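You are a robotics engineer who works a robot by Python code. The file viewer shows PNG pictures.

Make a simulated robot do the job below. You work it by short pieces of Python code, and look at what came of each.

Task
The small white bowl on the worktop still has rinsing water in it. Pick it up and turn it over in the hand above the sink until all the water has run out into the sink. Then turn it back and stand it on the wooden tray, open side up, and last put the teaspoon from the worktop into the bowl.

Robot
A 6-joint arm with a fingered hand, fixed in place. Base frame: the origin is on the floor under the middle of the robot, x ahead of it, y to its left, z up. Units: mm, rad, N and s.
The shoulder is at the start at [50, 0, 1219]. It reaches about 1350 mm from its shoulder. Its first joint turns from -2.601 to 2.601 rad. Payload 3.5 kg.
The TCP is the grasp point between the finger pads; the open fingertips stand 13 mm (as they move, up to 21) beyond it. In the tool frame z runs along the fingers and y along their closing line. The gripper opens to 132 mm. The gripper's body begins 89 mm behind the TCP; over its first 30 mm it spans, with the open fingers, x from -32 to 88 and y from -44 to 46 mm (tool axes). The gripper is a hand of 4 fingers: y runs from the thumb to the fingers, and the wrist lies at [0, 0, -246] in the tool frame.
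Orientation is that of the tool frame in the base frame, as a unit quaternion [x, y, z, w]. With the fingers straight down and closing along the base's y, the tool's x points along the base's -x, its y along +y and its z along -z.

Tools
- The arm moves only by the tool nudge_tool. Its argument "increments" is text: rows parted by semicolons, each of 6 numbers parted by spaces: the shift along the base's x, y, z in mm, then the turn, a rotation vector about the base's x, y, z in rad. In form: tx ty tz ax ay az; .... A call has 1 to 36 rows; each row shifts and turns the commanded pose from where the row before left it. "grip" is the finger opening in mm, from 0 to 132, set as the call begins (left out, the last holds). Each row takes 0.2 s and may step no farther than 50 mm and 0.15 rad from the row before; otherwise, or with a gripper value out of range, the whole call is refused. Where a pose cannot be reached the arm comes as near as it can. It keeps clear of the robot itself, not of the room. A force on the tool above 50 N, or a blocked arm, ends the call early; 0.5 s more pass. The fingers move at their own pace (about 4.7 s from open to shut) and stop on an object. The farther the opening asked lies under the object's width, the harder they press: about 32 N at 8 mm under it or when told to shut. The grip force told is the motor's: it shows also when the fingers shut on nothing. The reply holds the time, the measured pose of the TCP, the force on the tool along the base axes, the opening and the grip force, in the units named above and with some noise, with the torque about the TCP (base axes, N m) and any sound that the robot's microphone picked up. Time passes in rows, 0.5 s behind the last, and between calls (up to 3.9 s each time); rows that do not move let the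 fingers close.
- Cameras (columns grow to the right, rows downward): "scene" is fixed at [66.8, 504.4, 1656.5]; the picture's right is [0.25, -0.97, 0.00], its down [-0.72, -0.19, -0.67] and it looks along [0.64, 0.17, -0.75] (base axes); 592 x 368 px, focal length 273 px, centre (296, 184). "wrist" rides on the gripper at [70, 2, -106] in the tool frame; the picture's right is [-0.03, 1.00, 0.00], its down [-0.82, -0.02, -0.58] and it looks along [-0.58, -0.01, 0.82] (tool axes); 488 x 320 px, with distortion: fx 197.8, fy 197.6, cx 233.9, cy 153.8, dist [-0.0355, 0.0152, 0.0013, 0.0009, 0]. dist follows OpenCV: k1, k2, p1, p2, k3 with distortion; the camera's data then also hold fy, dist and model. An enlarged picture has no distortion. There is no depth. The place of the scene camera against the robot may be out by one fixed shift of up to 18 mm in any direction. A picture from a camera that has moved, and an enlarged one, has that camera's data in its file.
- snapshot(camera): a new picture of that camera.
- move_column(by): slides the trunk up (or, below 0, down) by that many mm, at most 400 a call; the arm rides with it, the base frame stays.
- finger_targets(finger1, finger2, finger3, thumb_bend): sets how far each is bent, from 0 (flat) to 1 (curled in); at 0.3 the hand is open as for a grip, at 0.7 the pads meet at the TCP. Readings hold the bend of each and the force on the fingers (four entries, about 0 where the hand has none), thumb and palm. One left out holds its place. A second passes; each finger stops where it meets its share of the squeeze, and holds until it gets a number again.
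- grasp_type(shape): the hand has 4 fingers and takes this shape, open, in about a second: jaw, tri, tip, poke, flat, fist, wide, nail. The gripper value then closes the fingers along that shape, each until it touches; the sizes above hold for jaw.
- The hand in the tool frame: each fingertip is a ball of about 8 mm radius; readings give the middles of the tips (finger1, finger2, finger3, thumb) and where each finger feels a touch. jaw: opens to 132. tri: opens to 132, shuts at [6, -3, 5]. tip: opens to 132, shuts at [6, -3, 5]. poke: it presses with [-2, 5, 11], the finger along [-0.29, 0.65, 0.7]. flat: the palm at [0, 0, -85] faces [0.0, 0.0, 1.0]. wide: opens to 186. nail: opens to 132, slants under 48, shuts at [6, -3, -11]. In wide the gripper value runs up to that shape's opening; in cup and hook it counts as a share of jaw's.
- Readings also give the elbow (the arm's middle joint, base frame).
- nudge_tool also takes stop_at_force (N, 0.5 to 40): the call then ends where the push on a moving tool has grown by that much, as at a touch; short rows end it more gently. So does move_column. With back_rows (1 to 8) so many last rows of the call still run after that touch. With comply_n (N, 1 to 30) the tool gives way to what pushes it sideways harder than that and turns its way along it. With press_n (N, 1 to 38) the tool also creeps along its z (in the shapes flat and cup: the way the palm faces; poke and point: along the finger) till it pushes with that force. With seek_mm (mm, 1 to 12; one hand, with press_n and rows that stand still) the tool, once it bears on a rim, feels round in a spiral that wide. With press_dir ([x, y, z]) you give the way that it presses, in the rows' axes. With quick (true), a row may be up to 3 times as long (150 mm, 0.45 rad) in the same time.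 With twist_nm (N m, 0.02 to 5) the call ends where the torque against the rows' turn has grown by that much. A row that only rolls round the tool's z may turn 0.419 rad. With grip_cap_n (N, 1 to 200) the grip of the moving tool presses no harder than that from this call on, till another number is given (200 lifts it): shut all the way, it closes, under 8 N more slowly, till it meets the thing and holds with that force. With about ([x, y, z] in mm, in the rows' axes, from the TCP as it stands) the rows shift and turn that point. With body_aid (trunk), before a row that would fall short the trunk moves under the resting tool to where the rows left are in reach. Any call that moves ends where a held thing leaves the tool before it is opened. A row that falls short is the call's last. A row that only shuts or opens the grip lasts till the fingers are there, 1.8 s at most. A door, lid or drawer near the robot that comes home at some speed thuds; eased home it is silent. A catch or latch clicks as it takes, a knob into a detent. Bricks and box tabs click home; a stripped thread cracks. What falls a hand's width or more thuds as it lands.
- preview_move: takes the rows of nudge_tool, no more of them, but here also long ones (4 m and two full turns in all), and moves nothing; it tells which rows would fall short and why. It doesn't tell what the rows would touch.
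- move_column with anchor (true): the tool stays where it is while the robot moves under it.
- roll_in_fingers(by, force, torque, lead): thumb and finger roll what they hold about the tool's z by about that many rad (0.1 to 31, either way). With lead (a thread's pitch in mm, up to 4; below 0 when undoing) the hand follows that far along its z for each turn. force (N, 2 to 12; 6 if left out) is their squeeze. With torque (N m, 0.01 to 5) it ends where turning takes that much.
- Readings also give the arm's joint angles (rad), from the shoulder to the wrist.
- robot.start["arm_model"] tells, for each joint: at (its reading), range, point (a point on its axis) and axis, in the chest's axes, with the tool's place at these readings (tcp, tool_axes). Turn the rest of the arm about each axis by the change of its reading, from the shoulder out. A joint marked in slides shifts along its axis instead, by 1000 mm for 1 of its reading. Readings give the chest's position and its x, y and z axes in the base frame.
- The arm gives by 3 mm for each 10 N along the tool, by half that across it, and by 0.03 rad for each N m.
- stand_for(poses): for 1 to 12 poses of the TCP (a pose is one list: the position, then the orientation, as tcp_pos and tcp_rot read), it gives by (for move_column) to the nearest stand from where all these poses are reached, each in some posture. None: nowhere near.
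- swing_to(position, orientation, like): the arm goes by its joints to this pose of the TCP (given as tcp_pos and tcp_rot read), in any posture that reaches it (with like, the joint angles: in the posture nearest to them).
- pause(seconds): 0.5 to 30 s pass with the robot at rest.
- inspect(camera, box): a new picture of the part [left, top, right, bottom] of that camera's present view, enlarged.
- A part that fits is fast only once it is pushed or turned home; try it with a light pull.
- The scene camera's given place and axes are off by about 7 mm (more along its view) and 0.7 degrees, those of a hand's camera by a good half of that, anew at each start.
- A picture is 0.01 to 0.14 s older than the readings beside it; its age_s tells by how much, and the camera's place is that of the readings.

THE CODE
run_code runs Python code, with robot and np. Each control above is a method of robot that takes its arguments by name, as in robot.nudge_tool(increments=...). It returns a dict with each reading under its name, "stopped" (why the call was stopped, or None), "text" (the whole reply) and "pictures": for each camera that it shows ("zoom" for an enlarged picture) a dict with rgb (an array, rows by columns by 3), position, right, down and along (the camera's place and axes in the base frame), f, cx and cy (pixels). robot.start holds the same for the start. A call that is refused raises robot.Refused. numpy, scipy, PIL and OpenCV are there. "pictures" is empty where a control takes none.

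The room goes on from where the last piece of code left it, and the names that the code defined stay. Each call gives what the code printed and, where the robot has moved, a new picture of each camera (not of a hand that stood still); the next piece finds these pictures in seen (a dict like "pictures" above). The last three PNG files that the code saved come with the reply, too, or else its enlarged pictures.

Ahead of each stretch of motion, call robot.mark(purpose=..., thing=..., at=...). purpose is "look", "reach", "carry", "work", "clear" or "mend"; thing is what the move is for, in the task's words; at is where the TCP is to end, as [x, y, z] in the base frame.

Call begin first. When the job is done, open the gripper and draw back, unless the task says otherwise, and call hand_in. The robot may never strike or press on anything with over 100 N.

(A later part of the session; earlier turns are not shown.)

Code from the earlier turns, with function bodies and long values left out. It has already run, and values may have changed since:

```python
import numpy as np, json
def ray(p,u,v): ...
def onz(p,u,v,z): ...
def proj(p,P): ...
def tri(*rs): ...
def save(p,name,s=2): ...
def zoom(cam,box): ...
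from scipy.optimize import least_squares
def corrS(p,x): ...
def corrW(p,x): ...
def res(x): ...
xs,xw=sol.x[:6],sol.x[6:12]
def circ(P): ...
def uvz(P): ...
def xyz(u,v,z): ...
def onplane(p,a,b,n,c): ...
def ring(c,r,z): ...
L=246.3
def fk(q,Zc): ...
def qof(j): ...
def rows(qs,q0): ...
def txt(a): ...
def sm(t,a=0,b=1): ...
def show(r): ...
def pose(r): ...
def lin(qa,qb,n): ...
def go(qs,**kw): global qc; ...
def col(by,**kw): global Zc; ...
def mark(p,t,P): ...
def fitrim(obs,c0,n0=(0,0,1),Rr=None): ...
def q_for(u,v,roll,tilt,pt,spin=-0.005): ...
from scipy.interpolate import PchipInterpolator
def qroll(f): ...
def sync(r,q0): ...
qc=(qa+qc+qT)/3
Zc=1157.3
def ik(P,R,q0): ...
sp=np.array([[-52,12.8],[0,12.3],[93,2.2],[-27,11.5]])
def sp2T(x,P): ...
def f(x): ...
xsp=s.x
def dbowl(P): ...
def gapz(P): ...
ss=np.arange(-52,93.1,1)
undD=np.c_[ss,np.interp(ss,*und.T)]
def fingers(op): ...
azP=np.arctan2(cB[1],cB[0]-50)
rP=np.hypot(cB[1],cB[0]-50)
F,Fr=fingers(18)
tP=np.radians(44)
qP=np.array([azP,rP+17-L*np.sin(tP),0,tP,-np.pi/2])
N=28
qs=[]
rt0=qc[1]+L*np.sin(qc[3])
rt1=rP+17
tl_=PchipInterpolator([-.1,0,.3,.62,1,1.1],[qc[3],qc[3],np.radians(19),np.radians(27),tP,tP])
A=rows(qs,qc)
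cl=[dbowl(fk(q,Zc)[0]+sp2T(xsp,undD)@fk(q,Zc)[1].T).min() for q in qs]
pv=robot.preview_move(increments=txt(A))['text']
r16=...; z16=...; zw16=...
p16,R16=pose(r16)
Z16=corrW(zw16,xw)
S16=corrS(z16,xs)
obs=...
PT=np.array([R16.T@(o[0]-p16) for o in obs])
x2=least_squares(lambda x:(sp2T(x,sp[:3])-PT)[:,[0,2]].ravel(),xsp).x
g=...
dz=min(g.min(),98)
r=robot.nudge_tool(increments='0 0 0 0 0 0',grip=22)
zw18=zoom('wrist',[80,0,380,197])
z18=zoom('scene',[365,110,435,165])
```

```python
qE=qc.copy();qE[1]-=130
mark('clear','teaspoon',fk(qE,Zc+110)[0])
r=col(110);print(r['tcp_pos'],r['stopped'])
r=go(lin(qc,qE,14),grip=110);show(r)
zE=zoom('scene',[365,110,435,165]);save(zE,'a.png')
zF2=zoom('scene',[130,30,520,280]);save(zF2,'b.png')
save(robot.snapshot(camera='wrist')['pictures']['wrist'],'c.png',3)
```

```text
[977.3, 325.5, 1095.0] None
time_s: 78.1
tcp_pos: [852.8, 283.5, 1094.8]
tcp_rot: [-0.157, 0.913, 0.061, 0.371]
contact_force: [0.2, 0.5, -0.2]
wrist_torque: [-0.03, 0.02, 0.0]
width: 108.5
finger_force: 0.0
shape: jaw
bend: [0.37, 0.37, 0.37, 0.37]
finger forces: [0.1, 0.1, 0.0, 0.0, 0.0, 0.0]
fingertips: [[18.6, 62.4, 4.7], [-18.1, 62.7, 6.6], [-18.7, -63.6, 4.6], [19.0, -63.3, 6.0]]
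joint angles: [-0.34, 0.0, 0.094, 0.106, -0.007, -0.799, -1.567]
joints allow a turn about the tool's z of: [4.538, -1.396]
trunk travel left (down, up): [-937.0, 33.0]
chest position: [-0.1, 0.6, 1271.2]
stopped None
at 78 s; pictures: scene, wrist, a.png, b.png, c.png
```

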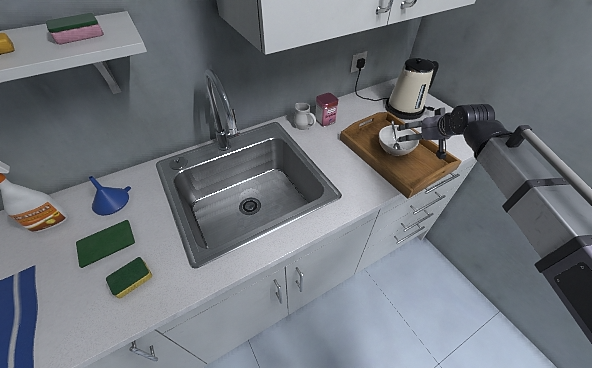

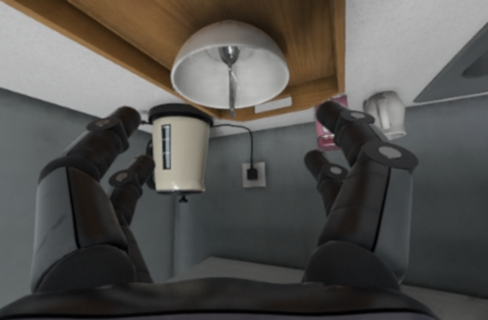

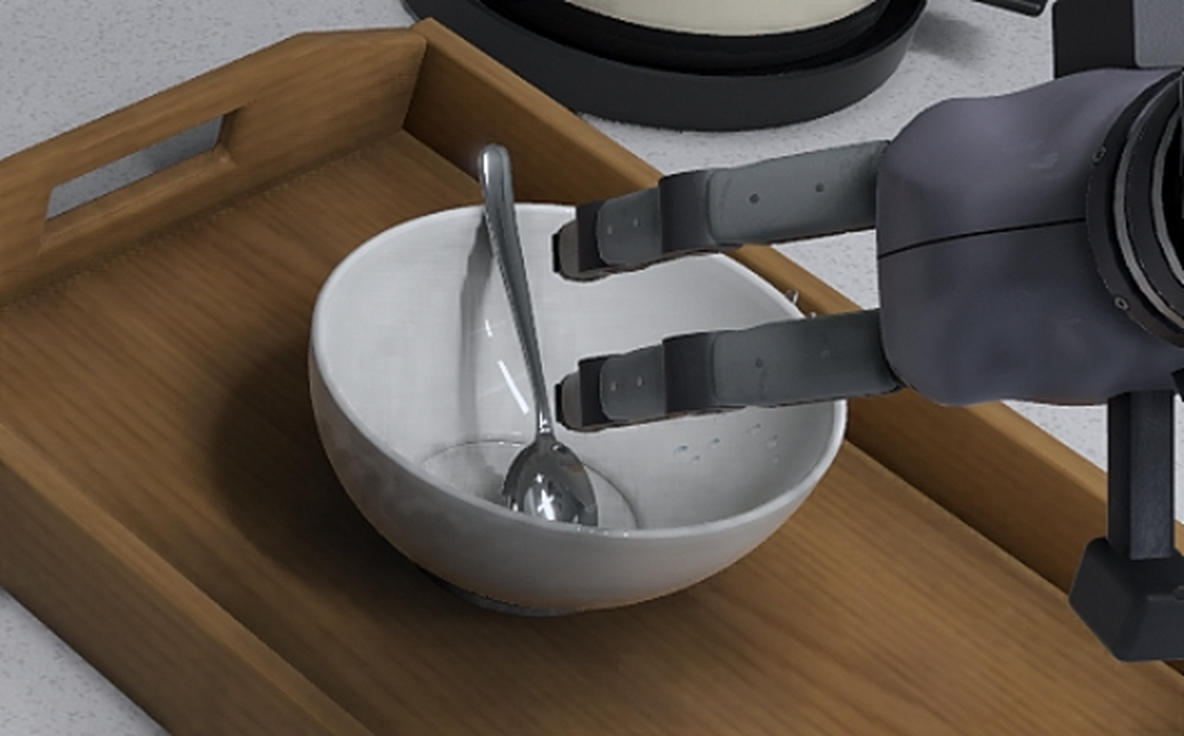

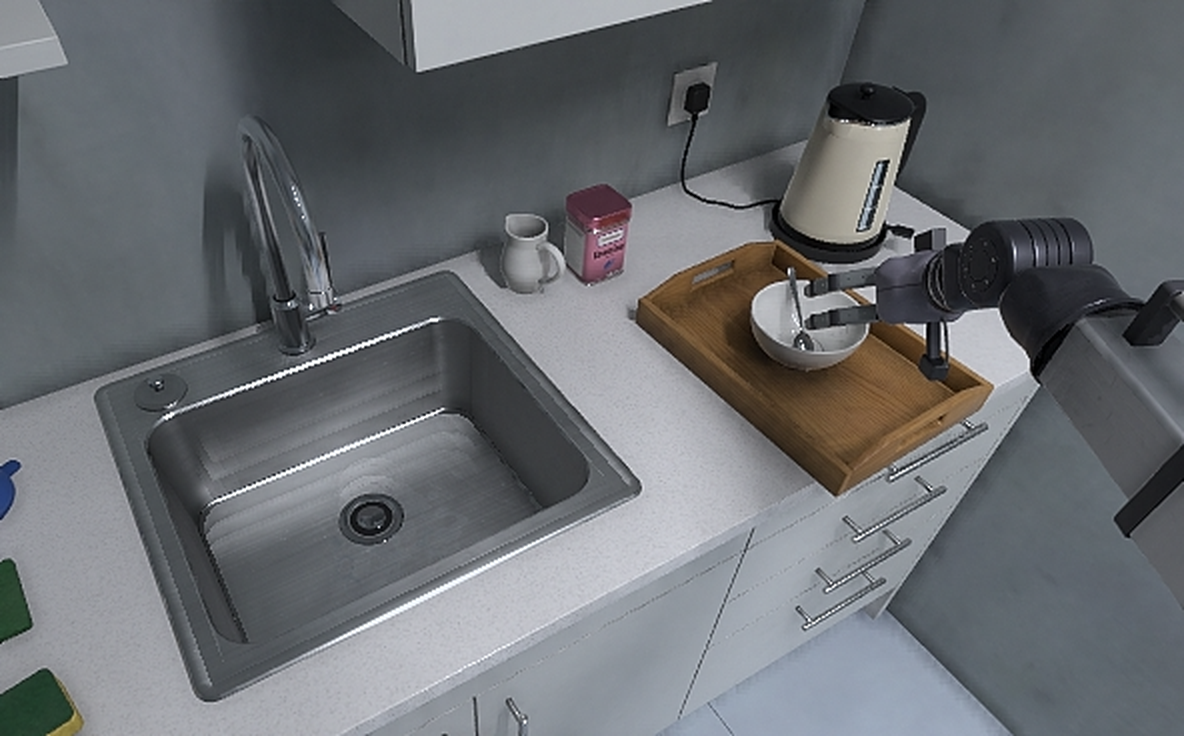

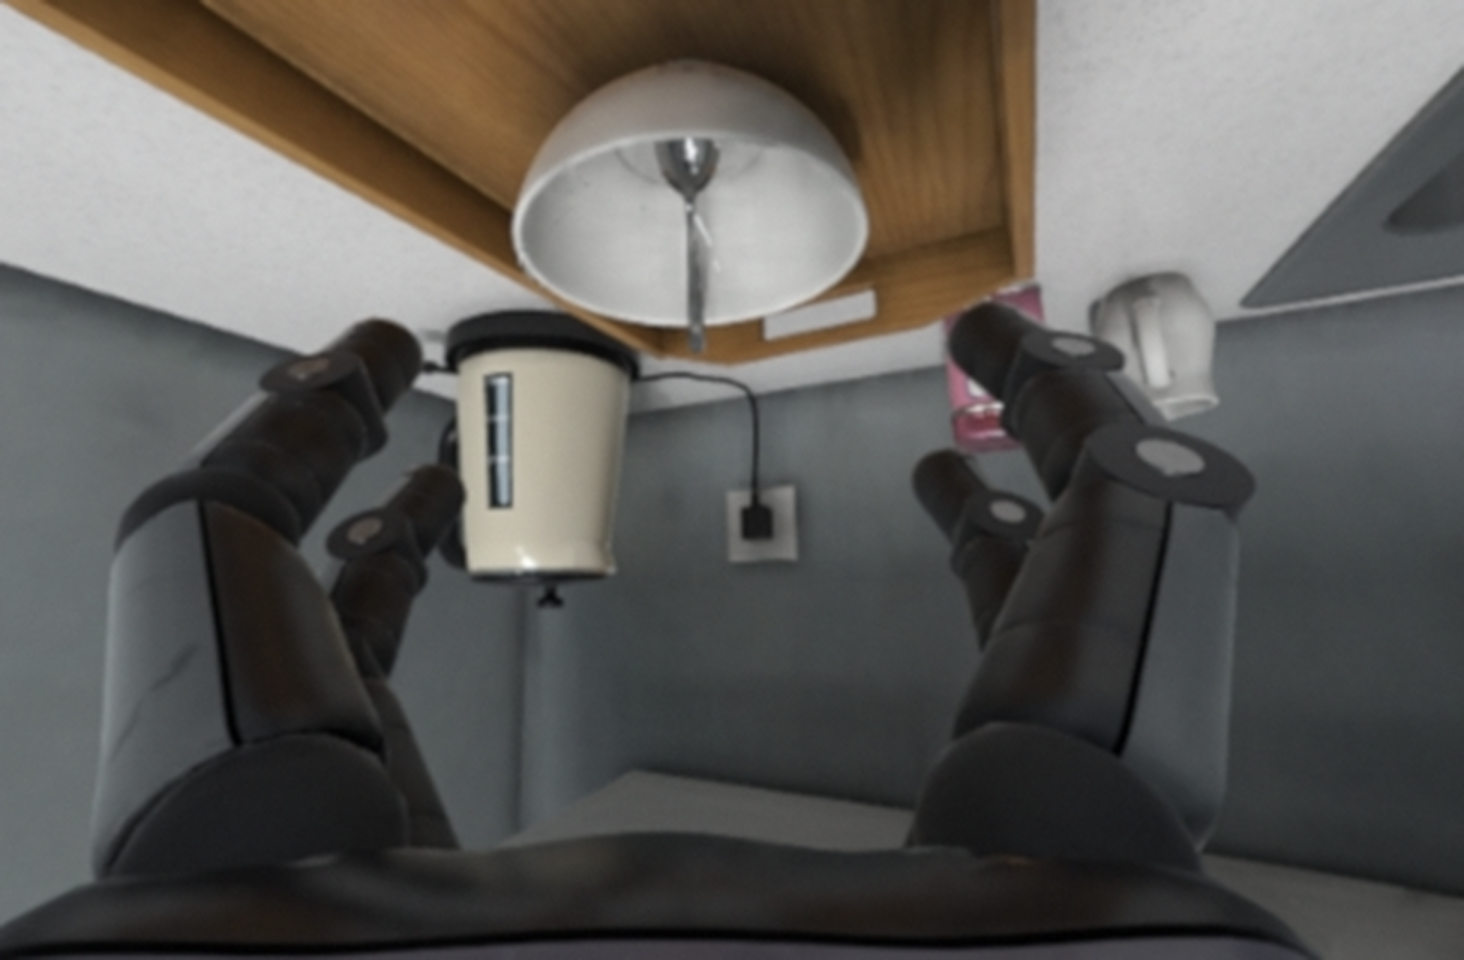

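Request:
hand_in()

```text
Handed in.
```

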